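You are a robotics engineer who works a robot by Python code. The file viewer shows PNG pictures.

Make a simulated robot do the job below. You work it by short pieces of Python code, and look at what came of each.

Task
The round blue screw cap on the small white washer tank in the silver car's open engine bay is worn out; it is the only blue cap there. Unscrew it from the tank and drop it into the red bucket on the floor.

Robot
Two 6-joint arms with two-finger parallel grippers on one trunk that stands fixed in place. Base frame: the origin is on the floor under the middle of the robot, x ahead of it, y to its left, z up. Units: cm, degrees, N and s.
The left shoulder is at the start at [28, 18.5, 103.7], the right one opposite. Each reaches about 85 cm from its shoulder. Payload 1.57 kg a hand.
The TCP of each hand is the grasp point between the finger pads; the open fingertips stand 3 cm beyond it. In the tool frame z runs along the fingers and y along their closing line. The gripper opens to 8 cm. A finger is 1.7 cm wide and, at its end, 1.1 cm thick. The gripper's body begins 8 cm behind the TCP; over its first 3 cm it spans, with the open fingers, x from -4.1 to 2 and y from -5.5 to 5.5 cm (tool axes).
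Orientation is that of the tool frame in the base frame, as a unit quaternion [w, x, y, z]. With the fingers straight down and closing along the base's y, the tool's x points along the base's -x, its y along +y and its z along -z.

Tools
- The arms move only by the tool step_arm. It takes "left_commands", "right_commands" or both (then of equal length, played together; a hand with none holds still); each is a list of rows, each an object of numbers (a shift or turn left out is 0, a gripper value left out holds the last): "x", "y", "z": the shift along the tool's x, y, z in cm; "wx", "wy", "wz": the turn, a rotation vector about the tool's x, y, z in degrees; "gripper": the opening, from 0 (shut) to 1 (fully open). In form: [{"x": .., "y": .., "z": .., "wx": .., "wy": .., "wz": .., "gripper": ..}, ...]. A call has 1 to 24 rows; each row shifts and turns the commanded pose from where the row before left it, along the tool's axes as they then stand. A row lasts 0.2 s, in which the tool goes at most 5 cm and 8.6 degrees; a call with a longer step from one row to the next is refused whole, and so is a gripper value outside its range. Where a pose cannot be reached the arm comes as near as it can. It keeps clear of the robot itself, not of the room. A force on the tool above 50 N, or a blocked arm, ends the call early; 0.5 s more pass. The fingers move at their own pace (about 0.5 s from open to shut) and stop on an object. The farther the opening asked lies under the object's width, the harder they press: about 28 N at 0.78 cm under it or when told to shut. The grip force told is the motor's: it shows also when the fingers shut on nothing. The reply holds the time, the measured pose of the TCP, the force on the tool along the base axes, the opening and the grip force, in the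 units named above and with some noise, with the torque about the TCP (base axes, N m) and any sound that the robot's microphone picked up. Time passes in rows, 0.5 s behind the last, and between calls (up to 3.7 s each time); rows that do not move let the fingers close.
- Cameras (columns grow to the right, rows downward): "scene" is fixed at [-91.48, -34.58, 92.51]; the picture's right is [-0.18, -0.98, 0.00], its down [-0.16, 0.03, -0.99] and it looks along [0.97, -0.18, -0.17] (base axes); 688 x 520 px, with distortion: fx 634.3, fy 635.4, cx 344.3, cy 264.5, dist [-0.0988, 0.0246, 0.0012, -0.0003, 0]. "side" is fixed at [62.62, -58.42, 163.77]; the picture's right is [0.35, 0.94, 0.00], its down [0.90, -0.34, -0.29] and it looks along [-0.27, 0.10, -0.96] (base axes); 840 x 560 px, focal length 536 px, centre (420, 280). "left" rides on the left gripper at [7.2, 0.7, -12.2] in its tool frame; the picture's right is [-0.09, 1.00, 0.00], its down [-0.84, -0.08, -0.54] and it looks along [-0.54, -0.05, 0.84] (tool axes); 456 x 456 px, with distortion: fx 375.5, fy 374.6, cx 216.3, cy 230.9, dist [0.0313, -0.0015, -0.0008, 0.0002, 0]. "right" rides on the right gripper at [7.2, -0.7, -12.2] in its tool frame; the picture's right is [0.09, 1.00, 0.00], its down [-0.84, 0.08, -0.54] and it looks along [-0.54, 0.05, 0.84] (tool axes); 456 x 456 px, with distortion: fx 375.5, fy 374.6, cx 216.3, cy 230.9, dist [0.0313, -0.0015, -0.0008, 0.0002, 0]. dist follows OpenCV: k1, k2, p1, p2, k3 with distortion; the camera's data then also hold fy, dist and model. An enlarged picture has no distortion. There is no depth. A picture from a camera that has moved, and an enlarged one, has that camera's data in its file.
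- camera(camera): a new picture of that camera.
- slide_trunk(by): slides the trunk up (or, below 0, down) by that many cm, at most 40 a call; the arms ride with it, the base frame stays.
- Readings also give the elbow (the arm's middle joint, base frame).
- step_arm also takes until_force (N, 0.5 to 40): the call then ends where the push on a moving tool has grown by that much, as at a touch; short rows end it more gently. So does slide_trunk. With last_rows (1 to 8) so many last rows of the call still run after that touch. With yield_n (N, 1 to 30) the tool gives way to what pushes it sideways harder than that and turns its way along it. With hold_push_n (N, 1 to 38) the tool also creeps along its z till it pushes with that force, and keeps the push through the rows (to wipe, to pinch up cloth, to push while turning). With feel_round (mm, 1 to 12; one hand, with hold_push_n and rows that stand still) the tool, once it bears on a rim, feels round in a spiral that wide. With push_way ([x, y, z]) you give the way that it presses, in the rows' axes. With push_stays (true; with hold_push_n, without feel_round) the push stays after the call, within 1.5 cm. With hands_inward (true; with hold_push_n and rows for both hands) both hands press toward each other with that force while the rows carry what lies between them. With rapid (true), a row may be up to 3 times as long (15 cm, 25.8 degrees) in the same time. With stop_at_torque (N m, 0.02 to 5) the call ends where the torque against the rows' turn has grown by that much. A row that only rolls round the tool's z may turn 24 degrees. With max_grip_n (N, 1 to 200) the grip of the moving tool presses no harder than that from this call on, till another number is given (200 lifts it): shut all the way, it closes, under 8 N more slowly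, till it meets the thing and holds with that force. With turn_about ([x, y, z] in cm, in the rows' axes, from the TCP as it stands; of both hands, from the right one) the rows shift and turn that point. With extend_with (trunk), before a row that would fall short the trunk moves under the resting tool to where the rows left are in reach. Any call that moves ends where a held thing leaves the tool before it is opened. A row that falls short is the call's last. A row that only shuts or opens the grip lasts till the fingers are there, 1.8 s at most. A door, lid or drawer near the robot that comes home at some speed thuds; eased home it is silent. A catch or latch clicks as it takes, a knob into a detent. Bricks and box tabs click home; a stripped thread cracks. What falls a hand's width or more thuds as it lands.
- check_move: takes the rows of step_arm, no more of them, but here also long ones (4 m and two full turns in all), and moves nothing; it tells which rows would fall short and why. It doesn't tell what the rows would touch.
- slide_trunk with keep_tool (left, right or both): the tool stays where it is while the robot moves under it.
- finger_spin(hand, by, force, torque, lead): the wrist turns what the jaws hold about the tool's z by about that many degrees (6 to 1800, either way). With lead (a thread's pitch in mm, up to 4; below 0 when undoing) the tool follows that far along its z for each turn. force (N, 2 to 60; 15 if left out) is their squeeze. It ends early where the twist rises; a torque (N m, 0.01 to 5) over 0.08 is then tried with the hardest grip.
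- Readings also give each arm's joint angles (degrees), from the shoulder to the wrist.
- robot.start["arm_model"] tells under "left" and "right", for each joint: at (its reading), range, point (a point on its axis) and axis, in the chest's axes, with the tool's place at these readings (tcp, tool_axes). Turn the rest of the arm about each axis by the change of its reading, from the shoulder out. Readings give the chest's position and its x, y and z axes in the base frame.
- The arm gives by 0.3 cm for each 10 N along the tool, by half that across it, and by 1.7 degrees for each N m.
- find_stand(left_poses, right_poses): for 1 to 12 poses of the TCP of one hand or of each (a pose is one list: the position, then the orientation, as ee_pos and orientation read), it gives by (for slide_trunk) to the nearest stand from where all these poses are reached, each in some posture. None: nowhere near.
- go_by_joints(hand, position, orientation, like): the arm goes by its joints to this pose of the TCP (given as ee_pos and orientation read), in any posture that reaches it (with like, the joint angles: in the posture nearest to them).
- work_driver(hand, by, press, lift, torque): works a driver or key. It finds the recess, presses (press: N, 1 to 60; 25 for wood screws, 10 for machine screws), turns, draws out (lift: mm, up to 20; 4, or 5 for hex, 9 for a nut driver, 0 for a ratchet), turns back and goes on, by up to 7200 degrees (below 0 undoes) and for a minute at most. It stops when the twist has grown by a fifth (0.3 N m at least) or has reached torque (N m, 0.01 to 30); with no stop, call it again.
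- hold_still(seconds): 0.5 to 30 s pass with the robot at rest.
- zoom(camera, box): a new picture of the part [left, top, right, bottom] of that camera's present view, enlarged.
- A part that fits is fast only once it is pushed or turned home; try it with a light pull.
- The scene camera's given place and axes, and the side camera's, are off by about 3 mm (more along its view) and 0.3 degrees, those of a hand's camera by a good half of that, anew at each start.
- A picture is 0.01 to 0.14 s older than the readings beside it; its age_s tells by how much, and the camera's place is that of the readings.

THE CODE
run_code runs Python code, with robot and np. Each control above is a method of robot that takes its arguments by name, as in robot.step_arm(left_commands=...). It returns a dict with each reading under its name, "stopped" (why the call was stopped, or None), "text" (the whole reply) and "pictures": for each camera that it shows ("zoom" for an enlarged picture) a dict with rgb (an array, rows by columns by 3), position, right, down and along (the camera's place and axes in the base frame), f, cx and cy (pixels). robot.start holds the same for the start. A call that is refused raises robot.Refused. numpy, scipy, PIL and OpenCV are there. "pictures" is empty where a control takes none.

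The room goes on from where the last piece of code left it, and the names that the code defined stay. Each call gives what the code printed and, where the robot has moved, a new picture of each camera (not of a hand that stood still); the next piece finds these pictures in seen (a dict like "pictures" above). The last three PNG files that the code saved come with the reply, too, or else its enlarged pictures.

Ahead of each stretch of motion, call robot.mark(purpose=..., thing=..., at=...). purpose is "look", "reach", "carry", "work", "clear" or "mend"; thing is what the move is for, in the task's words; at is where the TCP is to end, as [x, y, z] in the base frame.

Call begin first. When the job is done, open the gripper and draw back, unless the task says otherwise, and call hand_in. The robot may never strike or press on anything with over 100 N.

Request:
begin()

```text
The code runs in /workdir/runs/start0.
time_s: 0.0
left_ee_pos: [49.5, -5.87, 88.37]
left_orientation: [0.0, 0.001, 1.0, 0.0]
left_contact_force: [0.6, 1.1, -0.1]
left_torque: [0.0, 0.01, 0.02]
left_finger_gap: 8.0
left_grasp_force: 0.0
left_joint angles: [-48.4, 18.8, 0.0, 129.2, 0.0, 32.0, 48.4]
left_elbow: [37.21, 8.24, 133.67]
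right_ee_pos: [33.52, -44.03, 90.99]
right_orientation: [0.0, 0.0, 1.0, 0.0]
right_contact_force: [-0.1, 0.4, 0.6]
right_torque: [-0.01, -0.03, -0.01]
right_finger_gap: 8.0
right_grasp_force: 0.0
right_joint angles: [77.7, 6.6, 0.0, 140.2, 0.0, 33.2, -77.7]
right_elbow: [29.57, -25.38, 136.06]
trunk travel left (down, up): [-63.2, 35.8]
chest position: [28.03, 0.12, 103.71]
chest axes: [[1.0, 0.0002, -0.0001], [-0.0002, 1.0, 0.0001], [0.0001, -0.0001, 1.0]]
at 0 s; pictures: scene, right, left, side
```

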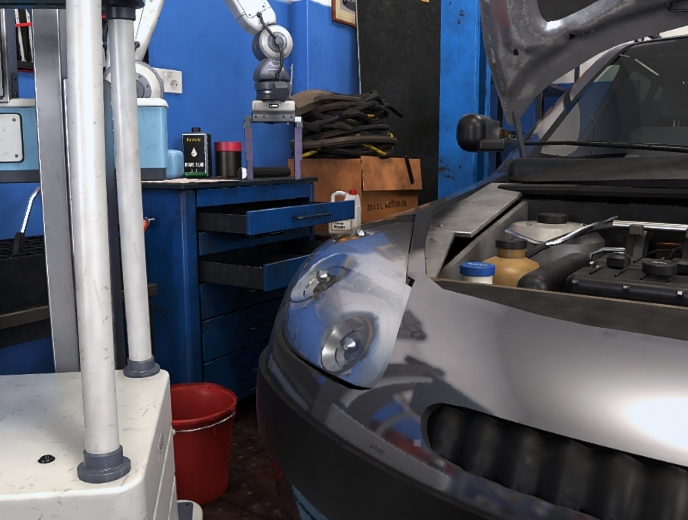

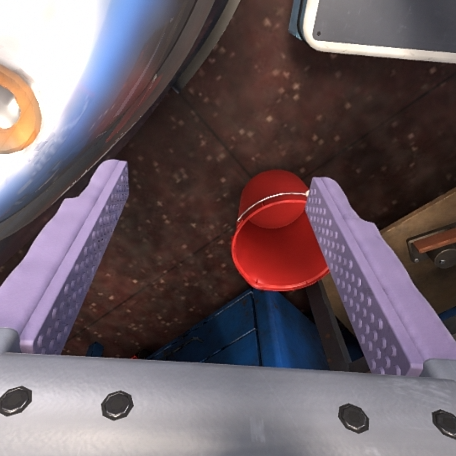

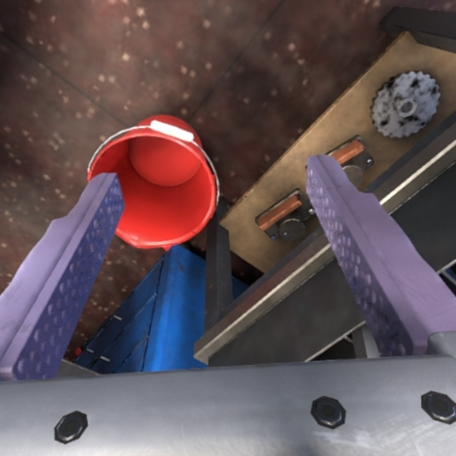

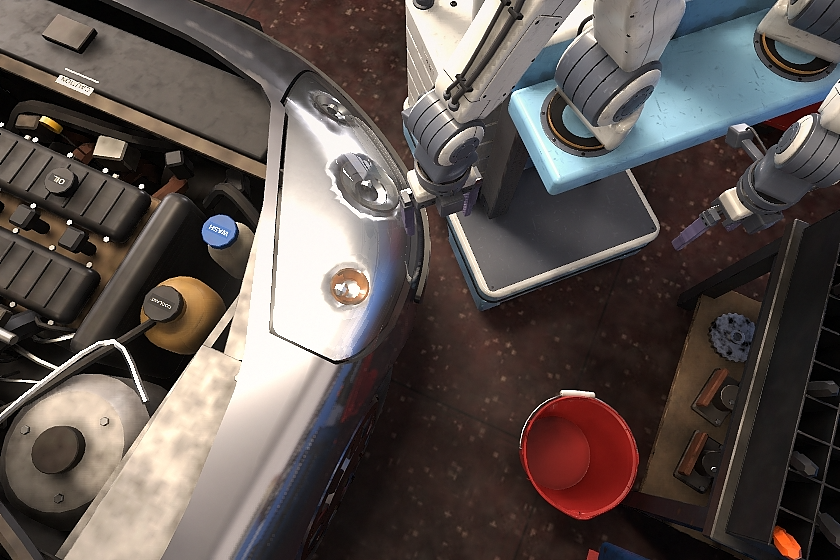

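```python
import cv2, json
from PIL import Image
S=robot.start
print(S.keys())
for k,v in S['pictures'].items():
    print(k,{a:b for a,b in v.items() if a!='rgb'})
print(S['arm_model'])
z1=robot.zoom(camera='side',box=[170,185,290,305])
z2=robot.zoom(camera='scene',box=[430,220,545,307])
z3=robot.zoom(camera='side',box=[60,120,360,420])
for z in (z1,z2,z3):
    print({a:b for a,b in z['pictures']['zoom'].items() if a!='rgb'}, z['pictures']['zoom']['rgb'].shape)
```

```text
dict_keys(['stopped', 'text', 'time_s', 'left_ee_pos', 'left_orientation', 'left_contact_force', 'left_torque', 'left_finger_gap', 'left_grasp_force', 'left_joint angles', 'left_elbow', 'right_ee_pos', 'right_orientation', 'right_contact_force', 'right_torque', 'right_finger_gap', 'right_grasp_force', 'right_joint angles', 'right_elbow', 'trunk travel left (down, up)', 'chest position', 'chest axes', 'pictures', 'arm_model'])
scene {'position': array([-91.48, -34.58,  92.51]), 'right': array([-0.1784, -0.984 ,  0.    ]), 'down': array([-0.163 ,  0.0295, -0.9862]), 'along': array([ 0.9704, -0.176 , -0.1656]), 'f': 634.3, 'cx': 344.3, 'cy': 264.5, 'fy': 635.4, 'dist': array([-0.0988,  0.0246,  0.0012, -0.0003,  0.    ]), 'model': 'radial', 'age_s': 0.054}
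right {'position': array([ 26.4 , -44.74, 103.15]), 'right': array([-9.100e-02,  9.958e-01,  8.000e-04]), 'down': array([0.8372, 0.0761, 0.5416]), 'along': array([ 0.5393,  0.05  , -0.8406]), 'f': 375.5, 'cx': 216.3, 'cy': 230.9, 'fy': 374.6, 'dist': array([ 0.0313, -0.0015, -0.0008,  0.0002,  0.    ]), 'model': 'radial', 'age_s': 0.028}
left {'position': array([ 42.45,  -5.08, 100.58]), 'right': array([9.230e-02, 9.958e-01, 9.000e-04]), 'down': array([ 0.837 , -0.0781,  0.5416]), 'along': array([ 0.5393, -0.0492, -0.8407]), 'f': 375.5, 'cx': 216.3, 'cy': 230.9, 'fy': 374.6, 'dist': array([ 0.0313, -0.0015, -0.0008,  0.0002,  0.    ]), 'model': 'radial', 'age_s': 0.037}
side {'position': array([ 62.62, -58.42, 163.77]), 'right': array([0.3518, 0.9361, 0.    ]), 'down': array([ 0.8954, -0.3365, -0.2916]), 'along': array([-0.2729,  0.1026, -0.9566]), 'f': 535.5, 'cx': 420.0, 'cy': 280.0, 'age_s': 0.028}
{'left': {'at': [-48.39, 18.76, 0.0, 129.21, -0.03, 32.03, 48.42], 'range': [[-112.0, 112.0], [-18.0, 155.0], [0.0, 0.0], [2.0, 147.0], [-164.0, 164.0], [-115.0, 115.0], [-172.0, 172.0]], 'point': [[-0.01, 18.51, -9.99], [-0.01, 18.51, 0.01], [2.1, 16.14, 9.34], [9.24, 8.09, 29.98], [14.52, 2.15, 23.96], [21.5, -5.71, 7.16], [21.5, -5.71, 0.16]], 'axis': [[-0.0001, 0.0001, 1.0], [0.7477, 0.664, 0.0], [0.0, 0.0, 0.0], [0.7477, 0.664, 0.0], [-0.3522, 0.3966, 0.8477], [0.748, 0.6637, 0.0003], [-0.0003, -0.0001, 1.0]], 'slides': [False, False, False, False, False, False, False], 'tcp': [21.51, -5.71, -15.34], 'tool_axes': [[-1.0, -0.0001, -0.0003], [-0.0001, 1.0, 0.0001], [0.0003, 0.0001, -1.0]]}, 'right': {'at': [77.7, 6.63, 0.0, 140.17, 0.0, 33.2, -77.71], 'range': [[-112.0, 112.0], [-18.0, 155.0], [0.0, 0.0], [2.0, 147.0], [-164.0, 164.0], [-115.0, 115.0], [-172.0, 172.0]],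 'point': [[-0.01, -18.49, -9.99], [-0.01, -18.49, 0.01], [0.23, -19.6, 9.8], [1.55, -25.64, 32.24], [3.27, -33.53, 26.39], [5.58, -44.13, 9.81], [5.58, -44.13, 2.81]], 'axis': [[0.0001, -0.0001, -1.0], [0.977, 0.2131, 0.0001], [0.0, 0.0, 0.0], [0.977, 0.2131, 0.0001], [0.1167, -0.535, -0.8367], [0.977, 0.2131, 0.0], [0.0, 0.0, -1.0]], 'slides': [False, False, False, False, False, False, False], 'tcp': [5.58, -44.13, -12.69], 'tool_axes': [[-1.0, -0.0003, 0.0], [-0.0003, 1.0, 0.0], [0.0, 0.0, -1.0]]}}
{'position': array([ 62.62, -58.42, 163.77]), 'right': array([0.3518, 0.9361, 0.    ]), 'down': array([ 0.8954, -0.3365, -0.2916]), 'along': array([-0.2729,  0.1026, -0.9566]), 'f': 2499.2, 'cx': 1306.7, 'cy': 443.3, 'age_s': 0.028} (560, 840, 3)
{'position': array([-91.48, -34.58,  92.51]), 'right': array([-0.1784, -0.984 ,  0.    ]), 'down': array([-0.163 ,  0.0295, -0.9862]), 'along': array([ 0.9704, -0.176 , -0.1656]), 'f': 3728.0, 'cx': -504.6, 'cy': 264.4, 'age_s': 0.054} (516, 688, 3)
{'position': array([ 62.62, -58.42, 163.77]), 'right': array([0.3518, 0.9361, 0.    ]), 'down': array([ 0.8954, -0.3365, -0.2916]), 'along': array([-0.2729,  0.1026, -0.9566]), 'f': 999.7, 'cx': 784.0, 'cy': 298.7, 'age_s': 0.028} (560, 840, 3)
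at 0 s; pictures: 002_zoom.png, 003_zoom.png, 004_zoom.png
```

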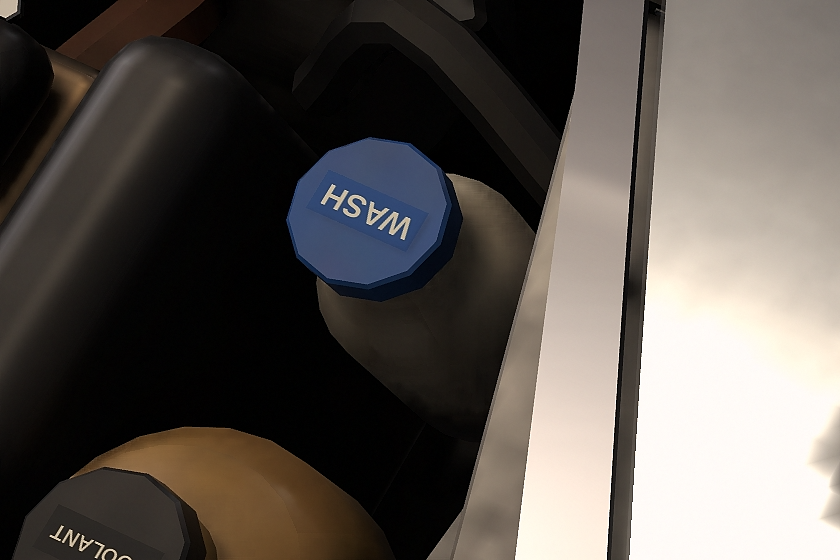

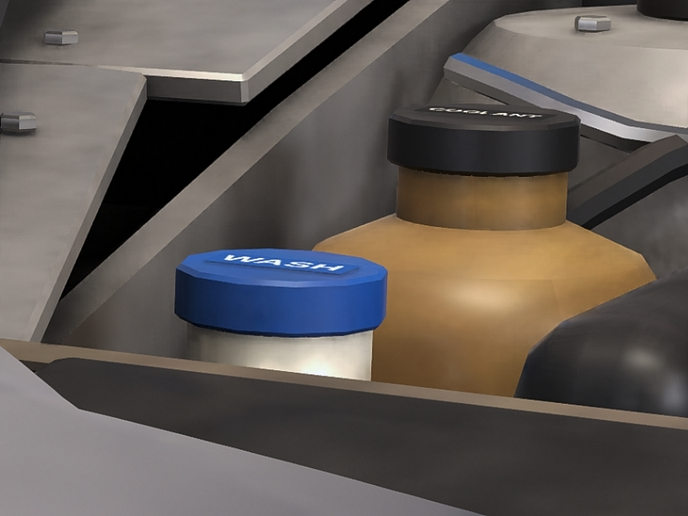

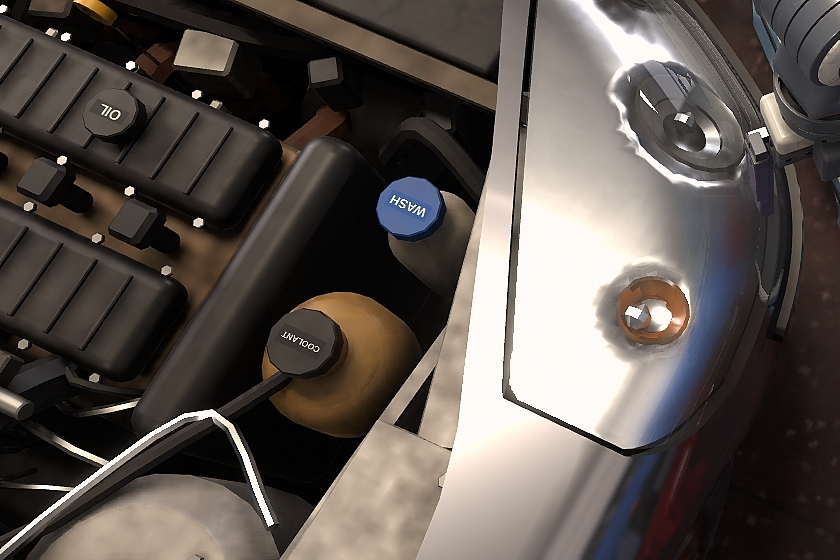

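```python
from scipy.spatial.transform import Rotation as Rot
def ray(c,u,v):
    if 'dist' in c:
        K=np.array([[c['f'],0,c['cx']],[0,c.get('fy',c['f']),c['cy']],[0,0,1]])
        x,y=cv2.undistortPoints(np.array([[[u,v]]],float),K,np.array(c['dist']))[0,0]
    else:
        x=(u-c['cx'])/c['f']; y=(v-c['cy'])/c['f']
    d=x*np.array(c['right'])+y*np.array(c['down'])+np.array(c['along'])
    return np.array(c['position'],float),d/np.linalg.norm(d)
def tri(*rs):
    A=np.zeros((3,3));b=np.zeros(3)
    for p,d in rs:
        M=np.eye(3)-np.outer(d,d);A+=M;b+=M@p
    X=np.linalg.solve(A,b)
    return X,[float(np.linalg.norm(np.cross(X-p,d))) for p,d in rs]
def atz(r,z):
    p,d=r; return p+d*(z-p[2])/d[2]
def proj(c,X):
    X=np.atleast_2d(X)-np.array(c['position'])
    P=np.stack([X@np.array(c['right']),X@np.array(c['down']),X@np.array(c['along'])],1)
    K=np.array([[c['f'],0,c['cx']],[0,c.get('fy',c['f']),c['cy']],[0,0,1]])
    return cv2.projectPoints(P,np.zeros(3),np.zeros(3),K,np.array(c.get('dist',np.zeros(5))))[0][:,0]
Z1=z1['pictures']['zoom'];Z2=z2['pictures']['zoom'];P0=S['pictures']
cap,e=tri(ray(Z1,368,213),ray(Z2,281,265));print(cap,e)
print('dia side',np.linalg.norm(atz(ray(Z1,287,220),cap[2])-atz(ray(Z1,451,206),cap[2])))
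D=np.dot(cap-Z2['position'],Z2['along']);print('scene dia',(387-175)*D/Z2['f'],'h',(335-283)*D/Z2['f'])
cool,e=tri(ray(P0['side'],162,302),ray(Z2,483,112));print('coolant',cool,e)
# bucket rim
for z in (20,25,30):
    print(z,atz(ray(P0['side'],581,457),z),atz(ray(P0['left'],154,187),z),atz(ray(P0['right'],285,243),z))
z4=robot.zoom(camera='side',box=[480,370,690,540])
z5=robot.zoom(camera='scene',box=[380,0,688,330])
z6=robot.zoom(camera='scene',box=[130,360,300,520])
```

```text
[ 15.59345437 -79.07851799  73.63497987] [0.4909797621885618, 0.49097976218855127]
dia side 6.325078098116837
scene dia 6.531824784034347 h 1.6021457017442737
coolant [ 26.41859113 -90.52232916  76.79591476] [0.4251503186135487, 0.4251503186135484]
20 [ 80.20971122 -21.17058634  20.        ] [ 80.42086413 -23.35364446  20.        ] [ 81.94076048 -21.0529728   20.        ]
25 [ 79.59798029 -22.46603788  25.        ] [ 78.06476683 -22.21976233  25.        ] [ 78.6009673  -22.47732802  25.        ]
30 [ 78.98624936 -23.76148943  30.        ] [ 75.70866953 -21.0858802   30.        ] [ 75.26117413 -23.90168323  30.        ]
at 0 s; pictures: 005_zoom.png, 006_zoom.png, 007_zoom.png
```

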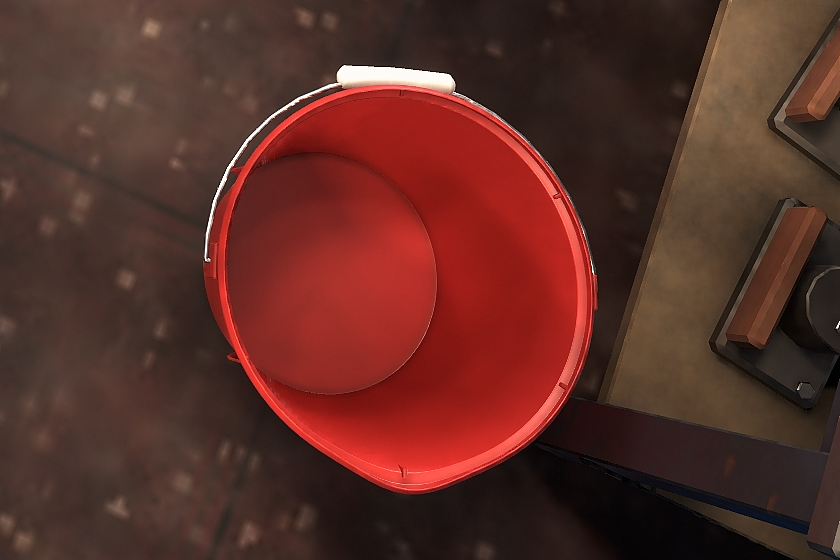

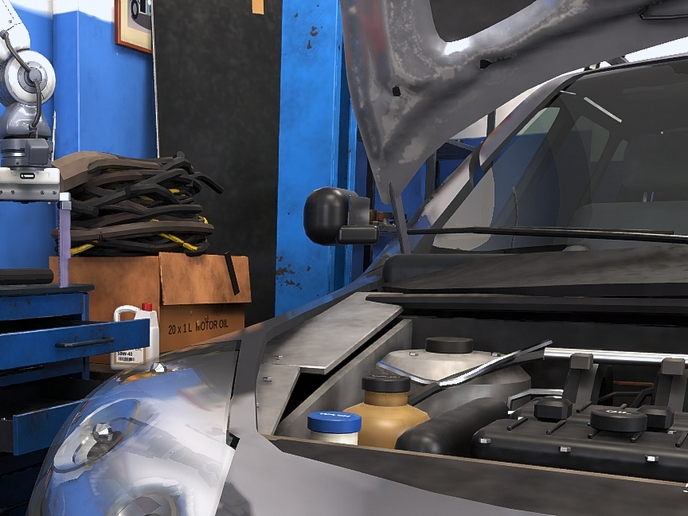

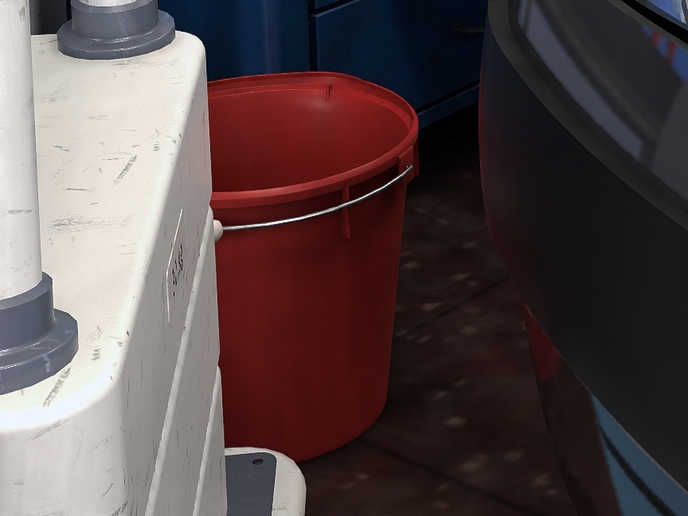

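```python
def Rq(q): return Rot.from_quat([q[1],q[2],q[3],q[0]])
def qR(R):
    x,y,z,w=R.as_quat(); return [float(w),float(x),float(y),float(z)]
R0=Rq([0,0,1,0])
def Ryaw(a): return Rot.from_euler('z',a,degrees=True)*R0
def row(p0,Ra,p1,Rb,g=None):
    d=Ra.inv().apply(np.array(p1)-np.array(p0)); w=(Ra.inv()*Rb).as_rotvec(degrees=True)
    r=dict(zip(['x','y','z','wx','wy','wz'],map(float,list(d)+list(w))))
    if g is not None: r['gripper']=float(g)
    return r
p0=np.array(S['right_ee_pos'])
for yaw in (0,-45,-100):
  for z in (74.4,82):
    print(yaw,z,robot.check_move(right_commands=[row(p0,R0,[15.6,-79.1,z],Ryaw(yaw))])['text'])
print(robot.find_stand(right_poses=[[15.6,-79.1,74.4]+qR(Ryaw(-90)),[15.6,-79.1,80]+qR(Ryaw(-90))])['text'])
for z in (35,45,60,75,85):
    print(z,robot.find_stand(right_poses=[[79,-22.5,z]+qR(Ryaw(0))])['text'])
Z5=z5['pictures']['zoom'];Z3=z3['pictures']['zoom']
# features round the bay
print('bay front corner',tri(ray(Z3,497,110),ray(Z5,262,436)))
print('plate corner',tri(ray(Z3,381,420),ray(Z5,327,367)))
print('indicator',tri(ray(Z3,652,311),ray(Z5,158,367)))
print('oil',tri(ray(Z3,110,113),ray(Z5,618,412)))
print('strut',tri(ray(P0['side'],56,450),ray(Z5,450,339)))
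```

```text
0 74.4 every row is in reach
0 82 every row is in reach
-45 74.4 every row is in reach
-45 82 every row is in reach
-100 74.4 every row is in reach
-100 82 every row is in reach
by: None
35 by: -40.0
45 by: -30.0
60 by: -20.0
75 by: 0.0
85 by: 0.0
bay front corner (array([  8.23210699, -67.96496192,  72.88871408]), [0.83191613555475, 0.8319161355547702])
plate corner (array([ 35.93576958, -85.7991945 ,  76.9600496 ]), [0.23991439210647267, 0.23991439210646331])
indicator (array([ 34.90396677, -60.74581053,  77.5062703 ]), [0.06838825182284926, 0.06838825182285715])
oil (array([  -2.62562577, -103.235624  ,   76.32216014]), [0.3448169074892331, 0.34481690748925153])
strut (array([  44.57103884, -109.25946606,   79.92674634]), [0.31931195719903727, 0.31931195719903666])
at 0 s; pictures: scene, side
```

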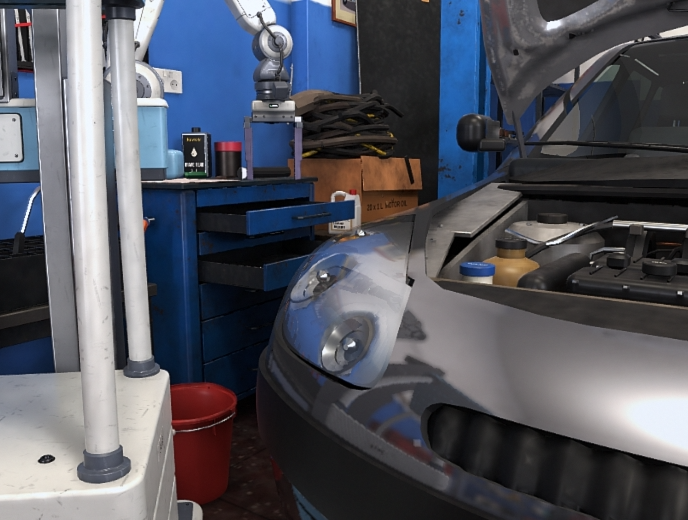

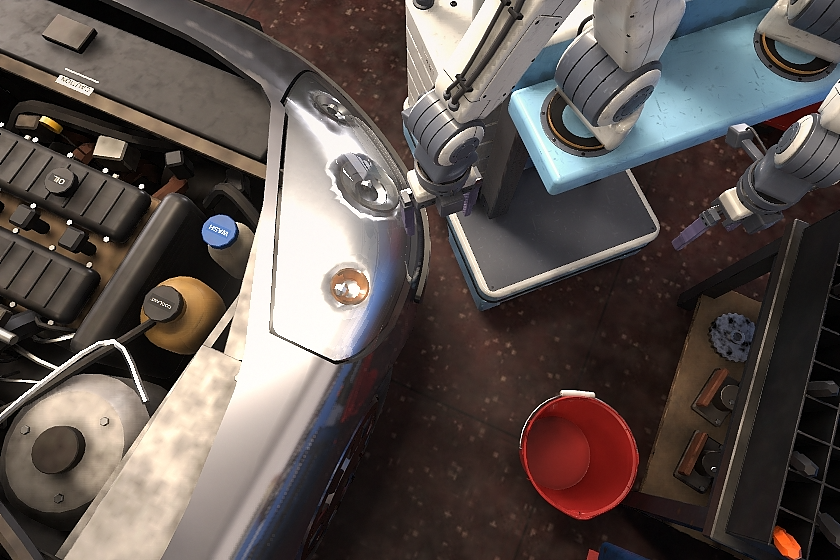

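```python
from scipy.optimize import least_squares
M=S['arm_model']['right']
chest0=np.array(S['chest position'])
def fk(q,chest=chest0,M=M):
    R=Rot.identity();t=np.zeros(3);pts=[]
    for i in range(7):
        ax=np.array(M['axis'][i]);pt=np.array(M['point'][i])
        pts.append(R.apply(pt)+t+chest)
        if np.linalg.norm(ax)<.5: continue
        Ri=Rot.from_rotvec(ax/np.linalg.norm(ax)*np.radians(q[i]-M['at'][i]))
        t=t+R.apply(pt-Ri.apply(pt));R=R*Ri
    return R.apply(M['tcp'])+t+chest,R*Rot.from_matrix(np.array(M['tool_axes']).T),pts
def ik(p,R,q0=None,chest=chest0):
    q0=np.array(M['at'] if q0 is None else q0,float)
    idx=[0,1,3,4,5,6];rg=np.array(M['range'])[idx]
    def f(x):
        q=q0.copy();q[idx]=x;a,b,_=fk(q,chest);return np.r_[a-p,(b*R.inv()).as_rotvec()*30]
    s=least_squares(f,np.clip(q0[idx],rg[:,0]+.01,rg[:,1]-.01),bounds=(rg[:,0],rg[:,1]));q=q0.copy();q[idx]=s.x
    return q,np.linalg.norm(s.fun)
np.set_printoptions(precision=2,suppress=True)
for dz in (0,-4,-7,-10):
  for z in (74.4,78,82,88):
    q,e=ik(np.array([15.6,-79.1,z]),Ryaw(-100),chest=chest0+[0,0,dz]);print(dz,z,q,round(e,3),fk(q,chest0+[0,0,dz])[2][3])
for yaw in (0,-45,-90):
  for z in (74.4,80):
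    print(yaw,z,robot.find_stand(right_poses=[[15.6,-79.1,z]+qR(Ryaw(yaw))])['text'])
```

```text
0 74.4 [101.56  88.27   0.    17.04  -0.    74.69  -1.56] 0.0 [ 21.42 -50.65 101.16]
0 78 [101.56  81.28   0.    24.87  -0.    73.84  -1.56] 0.0 [ 21.41 -50.72 105.19]
0 82 [101.56  76.96   0.    26.21  -0.    76.83  -1.56] 0.0 [ 21.45 -50.52 107.68]
0 88 [101.56  75.64   0.    17.27  -0.    87.09  -1.56] 0.0 [ 21.47 -50.42 108.43]
-4 74.4 [101.56  80.75   0.    25.22  -0.    74.03  -1.56] 0.0 [ 21.41 -50.7  101.5 ]
-4 78 [101.56  76.96   0.    26.21  -0.    76.83  -1.56] 0.0 [ 21.45 -50.52 103.68]
-4 82 [101.56  74.83   0.    22.9   -0.    82.27  -1.56] 0.0 [ 21.48 -50.35 104.9 ]
-4 88 [101.56  73.94   0.    13.12  -0.01  92.46  -1.56] 0.418 [ 21.5  -50.27 105.4 ]
-7 74.4 [101.56  77.48   0.    26.29  -0.    76.23  -1.56] 0.0 [ 21.44 -50.55 100.38]
-7 78 [101.56  75.09   0.    24.29  -0.    80.62  -1.56] 0.0 [ 21.48 -50.38 101.74]
-7 82 [101.56  76.68   0.    13.12  -0.    90.13  -1.56] 0.061 [ 21.45 -50.5  100.84]
-7 88 [101.56  71.23   0.    13.12  -0.01  94.65  -1.56] 0.889 [ 21.56 -49.97 103.93]
-10 74.4 [101.56  75.35   0.    24.91  -0.    79.74  -1.56] 0.0 [ 21.47 -50.4   98.59]
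-10 78 [101.56  75.64   0.    17.27  -0.    87.09  -1.56] 0.0 [ 21.47 -50.42  98.43]
-10 82 [101.56  73.94   0.    13.12  -0.01  92.46  -1.56] 0.418 [ 21.5  -50.27  99.4 ]
-10 88 [101.56  68.54   0.    13.12  -0.01  96.68  -1.56] 1.473 [ 21.64 -49.61 102.44]
0 74.4 by: None
0 80 by: None
-45 74.4 by: None
-45 80 by: None
-90 74.4 by: None
-90 80 by: None
at 0 s; pictures: scene, side
```

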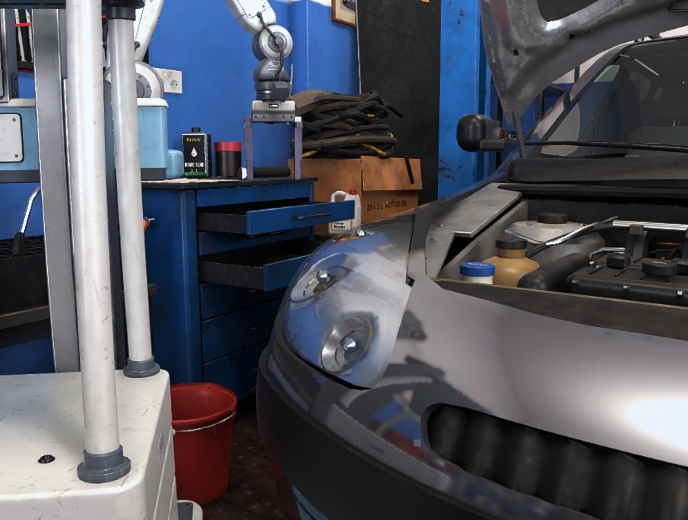

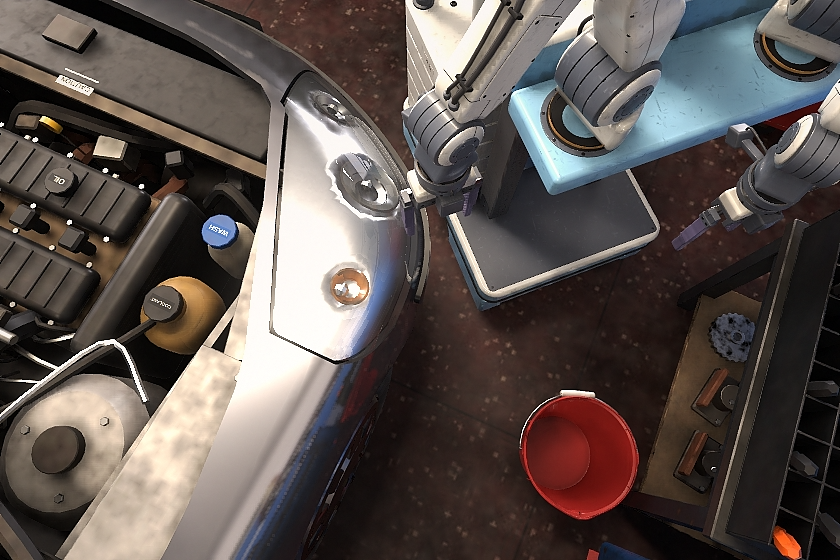

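```python
a=robot.zoom(camera='side',box=[480,0,840,300])['pictures']['zoom']
b=robot.zoom(camera='side',box=[560,280,840,560])['pictures']['zoom']
c=robot.zoom(camera='scene',box=[0,60,370,420])['pictures']['zoom']
for n,i in (('a',a),('b',b),('c',c)):
    Image.fromarray((255*(i['rgb']/255.)**0.6).astype(np.uint8)).save(n+'.png')
```

```text
at 0 s; pictures: a.png, b.png, c.png
```

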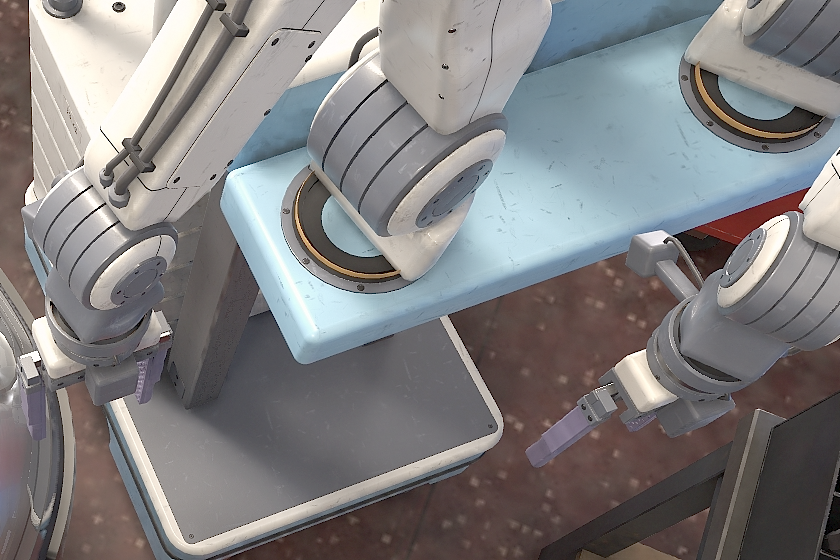

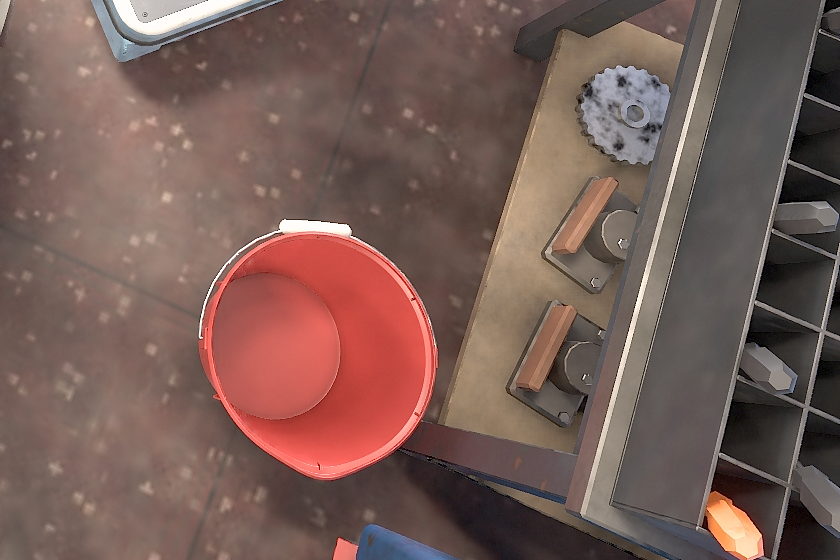

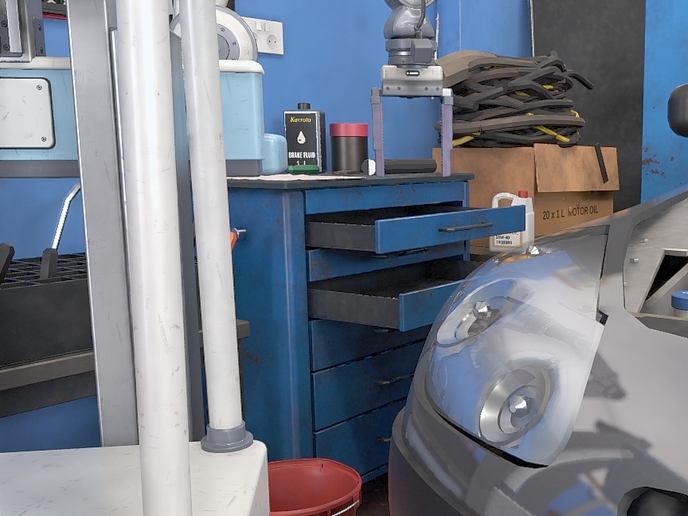

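```python
print('table corner',tri(ray(b,566,508),ray(P0['left'],195,355)),tri(ray(b,580,517),ray(c,248,322)))
for z in (52,55,58): print(z,atz(ray(a,756,410),z),atz(ray(b,580,517),z))
print('orange',tri(ray(b,735,525),ray(c,236,237)))
print('cabinet top corner ray', [atz(ray(c,304,190),z) for z in (84,85,86)])
print('cab foot',atz(ray(P0['left'],170,248),0),atz(ray(P0['right'],252,291),5), atz(ray(b,365,527),5))
# fingers of the right hand
for s in (-1,1):
    X=p0+R0.apply([0,s*4.55,3]); print('tip',X,proj(a,X),proj(c,X))
pl=np.array(S['left_ee_pos'])
X=pl+R0.apply([0,-4.55,3]);print(proj(a,X))
d=robot.zoom(camera='scene',box=[225,90,335,190])['pictures']['zoom']
im=d['rgb'].copy()
for s in (-1,1):
  for yy in (4,5.1):
    u,v=proj(d,p0+R0.apply([0.85,s*yy,3]))[0];cv2.circle(im,(int(round(u)),int(round(v))),2,(0,255,0),-1);print(u,v)
Image.fromarray(im).save('d.png')
```

```text
table corner (array([ 96.43, -14.51,  55.82]), [0.8209842581395762, 0.8209842581396061]) (array([ 97.15, -13.32,  55.69]), [0.984264553357488, 0.984264553357489])
52 [47.19 37.9  52.  ] [ 98.25 -12.88  52.  ]
55 [47.61 35.31 55.  ] [ 97.29 -14.11  55.  ]
58 [48.02 32.73 58.  ] [ 96.34 -15.33  58.  ]
orange (array([ 95.83, -11.08,  74.16]), [0.05683892714577756, 0.0568389271457744])
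cabinet top corner ray [array([ 89.03, -25.39,  84.  ]), array([ 67.81, -26.47,  85.  ]), array([ 46.6 , -27.55,  86.  ])]
cab foot [112.22 -26.71   0.  ] [112.98 -24.32   5.  ] [104.12 -21.47   5.  ]
tip [ 33.52 -48.58  87.99] [[ 43.4  433.46]] [[450.91 178.97]]
tip [ 33.52 -39.48  87.99] [[146.93 397.31]] [[386.17 179.39]]
[[538.68 462.38]]
441.4086870946264 472.6640483910496
469.8742943008233 472.4794054031271
231.67239141669563 474.02450896472646
202.4550262616537 474.21402825241904
at 0 s; pictures: d.png
```

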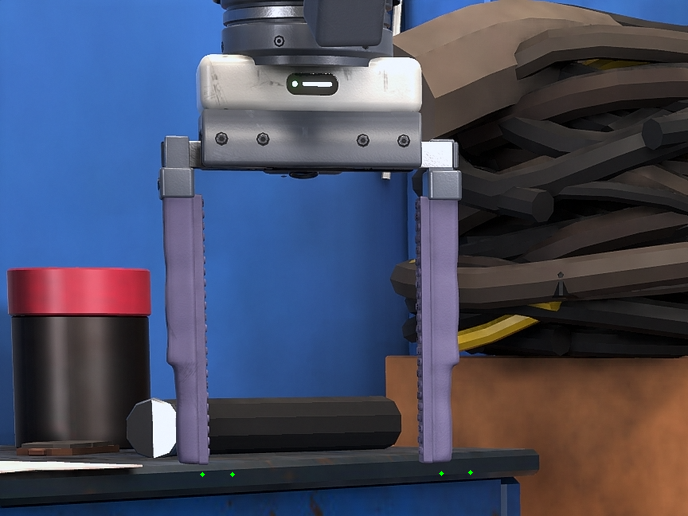

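```python
e1=robot.zoom(camera='side',box=[385,165,505,245])['pictures']['zoom']
e2=robot.zoom(camera='side',box=[650,185,770,265])['pictures']['zoom']
for n,d_,pp in (('e1',e1,p0),('e2',e2,pl)):
  im=(255*(d_['rgb']/255.)**0.6).astype(np.uint8).copy()
  for s in (-1,1):
    for yy in (4,5.1):
      for xx in (-.85,.85):
        u,v=proj(d_,pp+R0.apply([xx,s*yy,3]))[0];cv2.circle(im,(int(round(u)),int(round(v))),2,(0,255,0),-1);print(n,s*yy,xx,round(u,1),round(v,1))
  Image.fromarray(im).save(n+'.png')
print(d['f'],e1['f'])
```

```text
e1 -4 -0.85 235.2 496.2
e1 -4 0.85 207.8 428.1
e1 -5.1 -0.85 187.6 512.9
e1 -5.1 0.85 160.5 444.6
e1 4 -0.85 577.3 376.4
e1 4 0.85 548.3 309.6
e1 5.1 -0.85 623.8 360.1
e1 5.1 0.85 594.6 293.5
e2 -4 -0.85 240.4 464.3
e2 -4 0.85 203.4 397.3
e2 -5.1 -0.85 196.6 480.7
e2 -5.1 0.85 159.8 413.5
e2 4 -0.85 556.0 346.3
e2 4 0.85 517.6 280.6
e2 5.1 -0.85 598.9 330.2
e2 5.1 0.85 560.4 264.7
3213.9 3748.8
at 0 s; pictures: e1.png, e2.png
```

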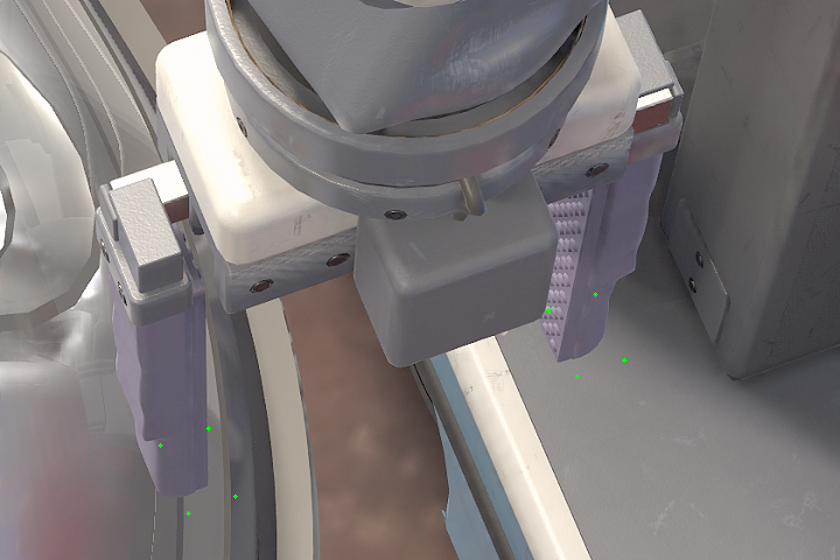

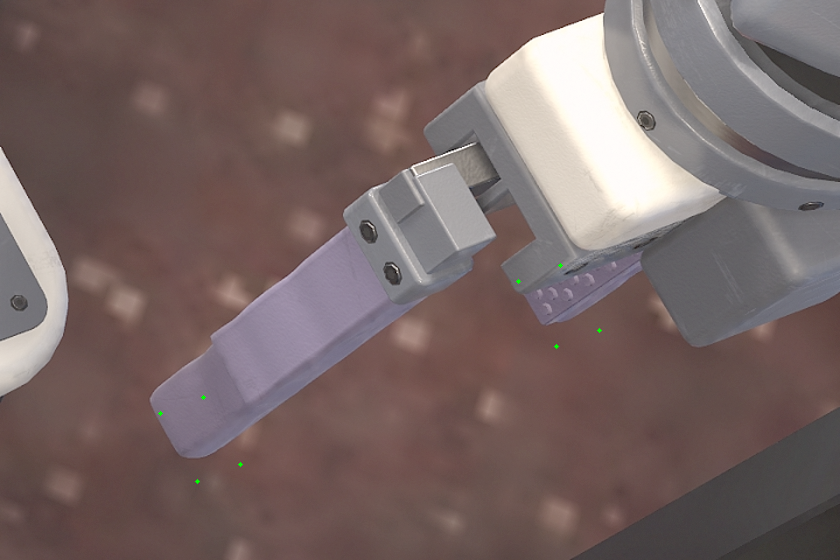

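```python
cap2,e=tri(ray(Z1,368+15,213+9),ray(Z2,281+24,265+12));print(cap2,e)
sh=chest0+[0,-18.5,0]
print(np.linalg.norm((cap2-sh)[:2]),np.linalg.norm((cap-sh)[:2]))
print('fk check',fk(S['right_joint angles'])[0],p0)
for dz in (-3,-5,-7):
  for z in (73.8,78,82):
    q,e=ik(np.r_[cap2[:2],z],Ryaw(-100),chest=chest0+[0,0,dz]);print(dz,z,q,round(e,3))
# cap's facets (12-gon): vertices of top outline
V=[(371,137),(413,143),(443,172),(451,206),(441,247),(408,278),(366,289),(324,283),(297,257),(286,220),(298,180),(329,150)]
W=np.array([atz(ray(Z1,u+15,v+9),cap2[2]) for u,v in V]);cc=W.mean(0);print(cc)
print(np.linalg.norm(W-cc,axis=1),np.degrees(np.arctan2(*(W-cc)[:,[1,0]].T))%30)
# rim of the bay beside the cap
for u,v in ((497,110),(480,200),(462,270),(440,330)):
    X=atz(ray(Z3,u+6,v+4),74);print(X,np.linalg.norm((X-cap2)[:2]))
```

```text
[ 15.59 -79.31  73.06] [0.07373248113448469, 0.07373248113446228]
62.182859778740536 61.959484778301636
fk check [ 33.61 -43.99  91.02] [ 33.52 -44.03  90.99]
-3 73.8 [101.53  85.74   0.    17.71  -0.    76.55  -1.53] 0.0
-3 78 [101.53  79.65   0.    22.46  -0.    77.9   -1.53] 0.0
-3 82 [101.53  77.42   0.    19.35  -0.    83.22  -1.53] 0.0
-5 73.8 [101.53  82.2    0.    21.33  -0.    76.47  -1.53] 0.0
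-5 78 [101.53  78.08   0.    21.87  -0.    80.05  -1.53] 0.0
-5 82 [101.53  78.52   0.    13.12  -0.    88.3   -1.53] 0.049
-7 73.8 [101.53  79.84   0.    22.43  -0.    77.72  -1.53] 0.0
-7 78 [101.53  77.42   0.    19.35  -0.    83.22  -1.53] 0.0
-7 82 [101.53  76.69   0.    13.12  -0.    89.93  -1.53] 0.223
[ 15.64 -79.2   73.06]
[3.23 3.28 3.22 3.18 3.27 3.24 3.16 3.23 3.17 3.21 3.24 3.25] [14.13 13.91 11.93 14.79 13.8  13.14 13.48 13.24 14.58 14.54 13.95 14.27]
[  9.2 -68.2  74. ] 12.81390590318488
[ 17.92 -72.39  74.  ] 7.297487344123728
[ 24.21 -75.91  74.  ] 9.263607307060122
[ 29.18 -79.38  74.  ] 13.585211420500517
at 0 s; pictures: none, as the robot has not moved
```

```python
def pose(r): return np.array(r['right_ee_pos']),Rq(r['right_orientation'])
def rows_from(p,R,poses,g=None):
    out=[]
    for i,(p1,R1) in enumerate(poses):
        out.append(row(p,R,p1,R1,g));p,R=p1,R1
    return out
def ease(n,k=0.25):
    t=(np.arange(n)+.5)/n; v=np.minimum(1,np.minimum(t,1-t)/k); return np.cumsum(v)/v.sum()
C=np.array([15.62,-79.25,73.06])
pre=np.array([C[0],C[1],79.0])
robot.mark(purpose='reach',thing='blue screw cap on the washer tank',at=pre.tolist())
r=robot.slide_trunk(by=-5)
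print(r['text'])
p,R=pose(r)
ps=[]
for s in ease(16):
    # cubic curve: level over the wing, then down onto the cap
    B=[p,p+(pre-p)*[.45,.45,0],np.r_[p[:2]+(pre-p)[:2]*.95,p[2]],pre]
    X=(1-s)**3*B[0]+3*(1-s)**2*s*B[1]+3*(1-s)*s*s*B[2]+s**3*B[3]
    ps.append((X,Ryaw(-91*s)))
rows=rows_from(p,R,ps,1)
print(np.array([x for x,_ in ps]))
ck=robot.check_move(right_commands=rows);print(ck['text'])
if 'every row is in reach' in ck['text']:
    r=robot.step_arm(right_commands=rows);print(r['text'])
```

```text
time_s: 1.1
left_ee_pos: [49.67, -5.7, 83.43]
left_orientation: [0.0, 0.001, 1.0, 0.0]
left_contact_force: [0.7, 0.6, -0.1]
left_torque: [0.04, 0.02, -0.01]
left_finger_gap: 8.0
left_grasp_force: 0.0
left_joint angles: [-48.4, 18.6, 0.0, 129.2, 0.0, 32.2, 48.4]
left_elbow: [37.01, 8.49, 128.74]
right_ee_pos: [33.5, -44.17, 85.93]
right_orientation: [0.0, 0.0, 1.0, 0.0]
right_contact_force: [0.2, 1.1, 0.1]
right_torque: [0.01, -0.02, -0.01]
right_finger_gap: 8.0
right_grasp_force: 0.0
right_joint angles: [77.7, 6.5, 0.0, 140.1, 0.0, 33.4, -77.7]
right_elbow: [29.62, -25.45, 130.89]
trunk travel left (down, up): [-58.2, 40.8]
chest position: [28.13, 0.02, 98.66]
chest axes: [[1.0, 0.0, 0.0], [0.0, 1.0, 0.0], [0.0, 0.0, 1.0]]
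[[ 33.25 -44.66  85.93]
 [ 32.49 -46.15  85.93]
 [ 31.22 -48.64  85.92]
 [ 29.44 -52.13  85.9 ]
 [ 27.44 -56.06  85.82]
 [ 25.49 -59.89  85.67]
 [ 23.62 -63.55  85.43]
 [ 21.88 -66.97  85.06]
 [ 20.28 -70.1   84.55]
 [ 18.86 -72.88  83.88]
 [ 17.66 -75.25  83.01]
 [ 16.7  -77.14  81.92]
 [ 16.08 -78.35  80.77]
 [ 15.77 -78.95  79.83]
 [ 15.65 -79.19  79.21]
 [ 15.62 -79.25  79.  ]]
every row is in reach
time_s: 4.9
left_ee_pos: [49.66, -5.71, 83.38]
left_orientation: [0.0, 0.001, 1.0, 0.0]
left_contact_force: [-0.6, 0.6, 0.7]
left_torque: [-0.04, -0.02, -0.03]
left_finger_gap: 8.0
left_grasp_force: 0.0
left_joint angles: [-48.4, 18.8, 0.0, 129.2, 0.0, 32.1, 48.4]
left_elbow: [37.72, 8.36, 128.89]
right_ee_pos: [15.93, -79.24, 79.13]
right_orientation: [-0.001, 0.713, 0.701, 0.0]
right_contact_force: [-0.1, 0.1, 0.6]
right_torque: [0.02, 0.02, 0.0]
right_finger_gap: 8.0
right_grasp_force: 0.0
right_joint angles: [101.3, 75.5, 0.0, 25.3, -0.1, 79.3, -10.3]
right_elbow: [21.64, -50.55, 103.57]
right joints allow a turn about the tool's z of: [180.0, -160.0]
trunk travel left (down, up): [-58.2, 40.8]
chest position: [28.13, 0.01, 98.69]
chest axes: [[1.0, 0.0, -0.0001], [0.0, 1.0, 0.0002], [0.0001, -0.0002, 1.0]]
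at 5 s; pictures: scene, right, left, side
```

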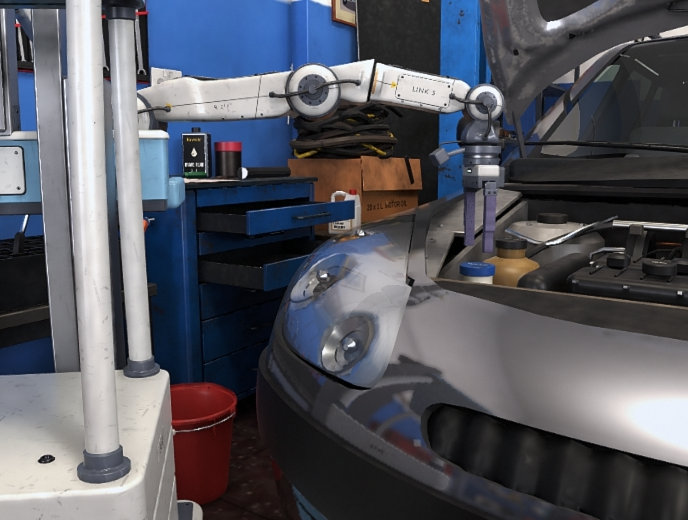

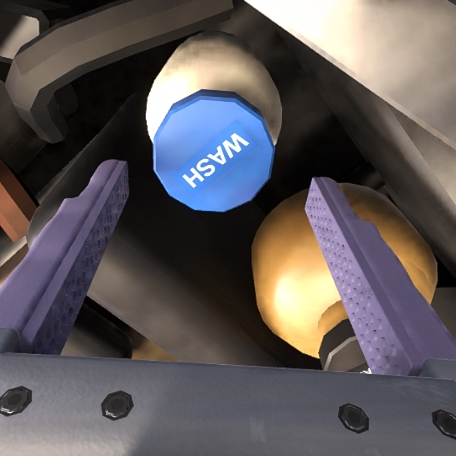

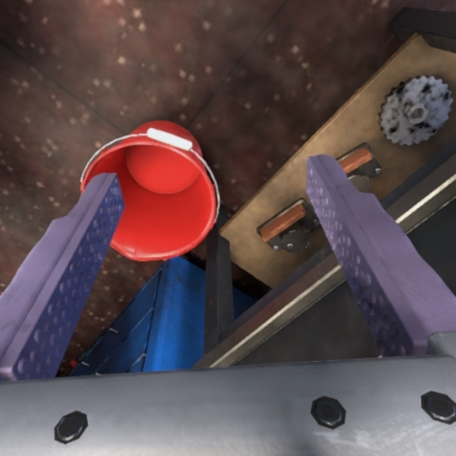

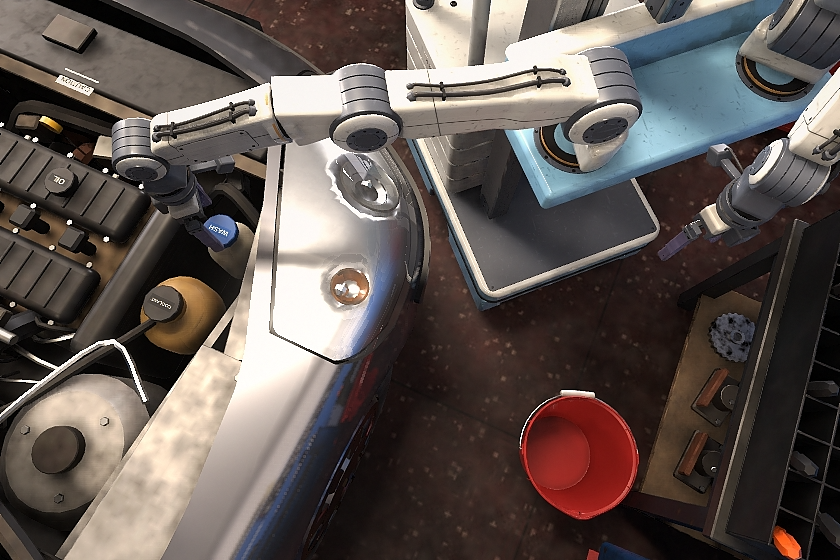

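```python
h=robot.zoom(camera='right',box=[90,30,350,290])['pictures']['zoom']
s2=robot.zoom(camera='scene',box=[425,215,540,302])['pictures']['zoom']
s3=robot.zoom(camera='side',box=[145,180,285,273])['pictures']['zoom']
p,R=pose(r)
print(h['position'],p+R.apply([7.2,-.7,-12.2]))
for n,d_ in (('h',h),('s2',s2),('s3',s3)):
  im=(255*(d_['rgb']/255.)**0.75).astype(np.uint8).copy()
  for s in (-1,1):
    for yy in (4,5.1):
      for xx in (-.85,.85):
        u,v=proj(d_,p+R.apply([xx,s*yy,3]))[0];cv2.circle(im,(int(round(u)),int(round(v))),2,(0,255,0),-1)
  for k in range(12):
        an=np.radians(14+30*k)
        u,v=proj(d_,C+3.22*np.array([np.cos(an),np.sin(an),0]))[0];cv2.circle(im,(int(round(u)),int(round(v))),1,(255,0,0),-1)
  if n=='h': im=cv2.resize(im,None,fx=2,fy=2,interpolation=cv2.INTER_CUBIC)
  Image.fromarray(im).save(n+'.png')
```

```text
[ 15.25 -72.08  91.19] [ 15.37 -72.05  91.34]
at 5 s; pictures: h.png, s2.png, s3.png
```

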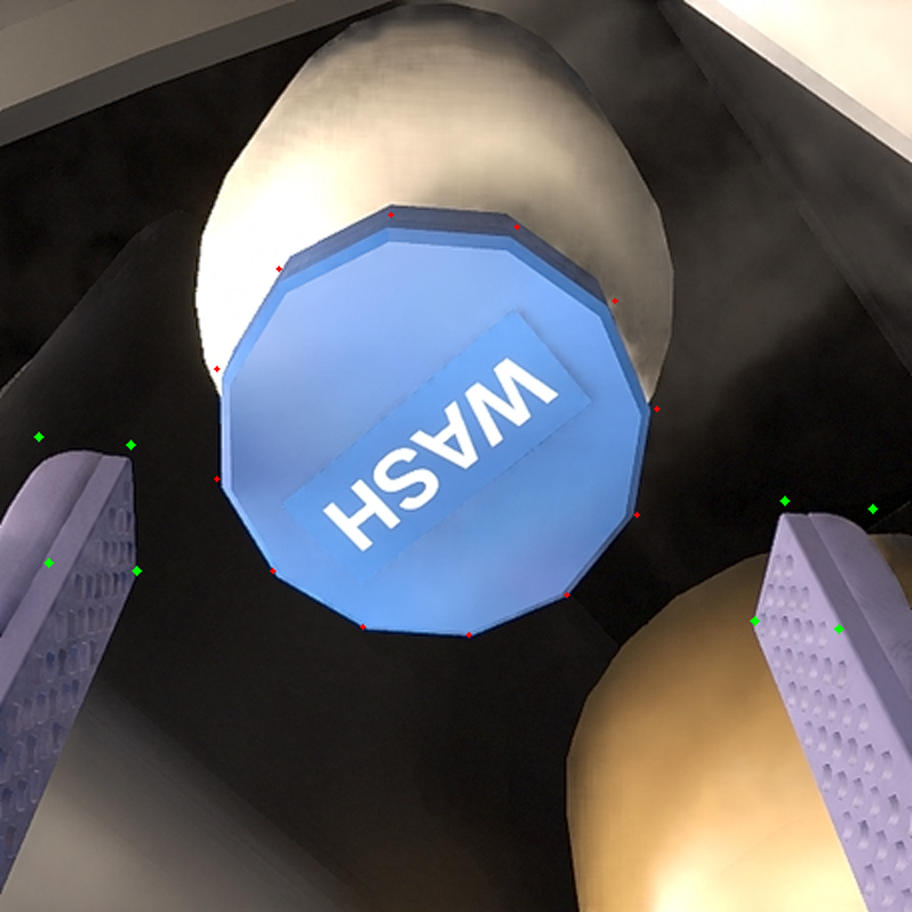

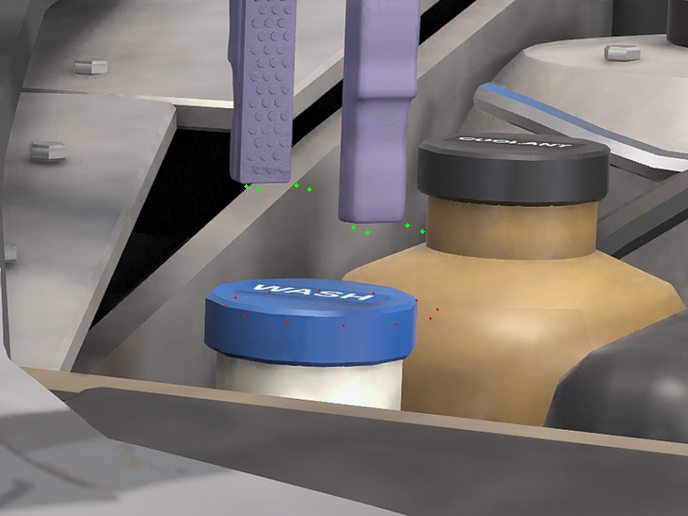

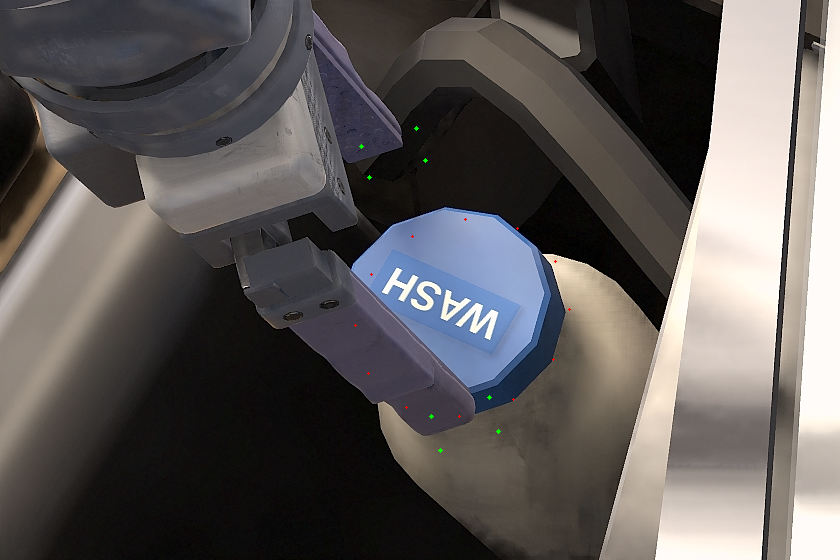

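```python
V=[(388,227),(513,238),(606,309),(650,413),(637,517),(567,596),(470,636),(363,630),(272,573),(221,484),(221,378),(279,283)]
for z in (72.6,72.9,73.2):
    W=np.array([atz(ray(h,u/2-.25,v/2-.25),z) for u,v in V]);cc=W.mean(0)
    print(cc,np.linalg.norm(W-cc,axis=1).mean(),np.linalg.norm(W-cc,axis=1).std(),(np.degrees(np.arctan2(*(W-cc)[:,[1,0]].T))%30).mean())
tc=h['position']-R.apply([7.2,-.7,-12.2]);print('tcp by cam',tc)
print('fk',fk(r['right_joint angles'],np.array([28.05,0,98.7]))[0])
print(np.array([robot.camera(camera='right')['pictures']['right']['position']-R.apply([7.2,-.7,-12.2]) for i in range(5)]))
print('fixed cams, corrected at the fingers',tri(ray(s3,450+20,301+17),ray(s2,311+17,296+7)))
```

```text
[ 15.63 -79.53  72.6 ] 3.2508619469725684 0.02510121694006673 14.553949775798515
[ 15.62 -79.41  72.9 ] 3.1984004846760734 0.024696140819461004 14.553949775798523
[ 15.61 -79.29  73.2 ] 3.145939022379586 0.024291064698864915 14.553949775798527
tcp by cam [ 15.81 -79.27  78.98]
fk [ 15.87 -79.22  79.03]
[[ 15.81 -79.27  78.98]
 [ 15.81 -79.27  78.98]
 [ 15.81 -79.27  78.98]
 [ 15.81 -79.27  78.98]
 [ 15.81 -79.27  78.98]]
fixed cams, corrected at the fingers (array([ 15.75, -79.11,  73.15]), [0.10414209761885981, 0.10414209761885826])
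at 5 s; pictures: none, as the robot has not moved
```

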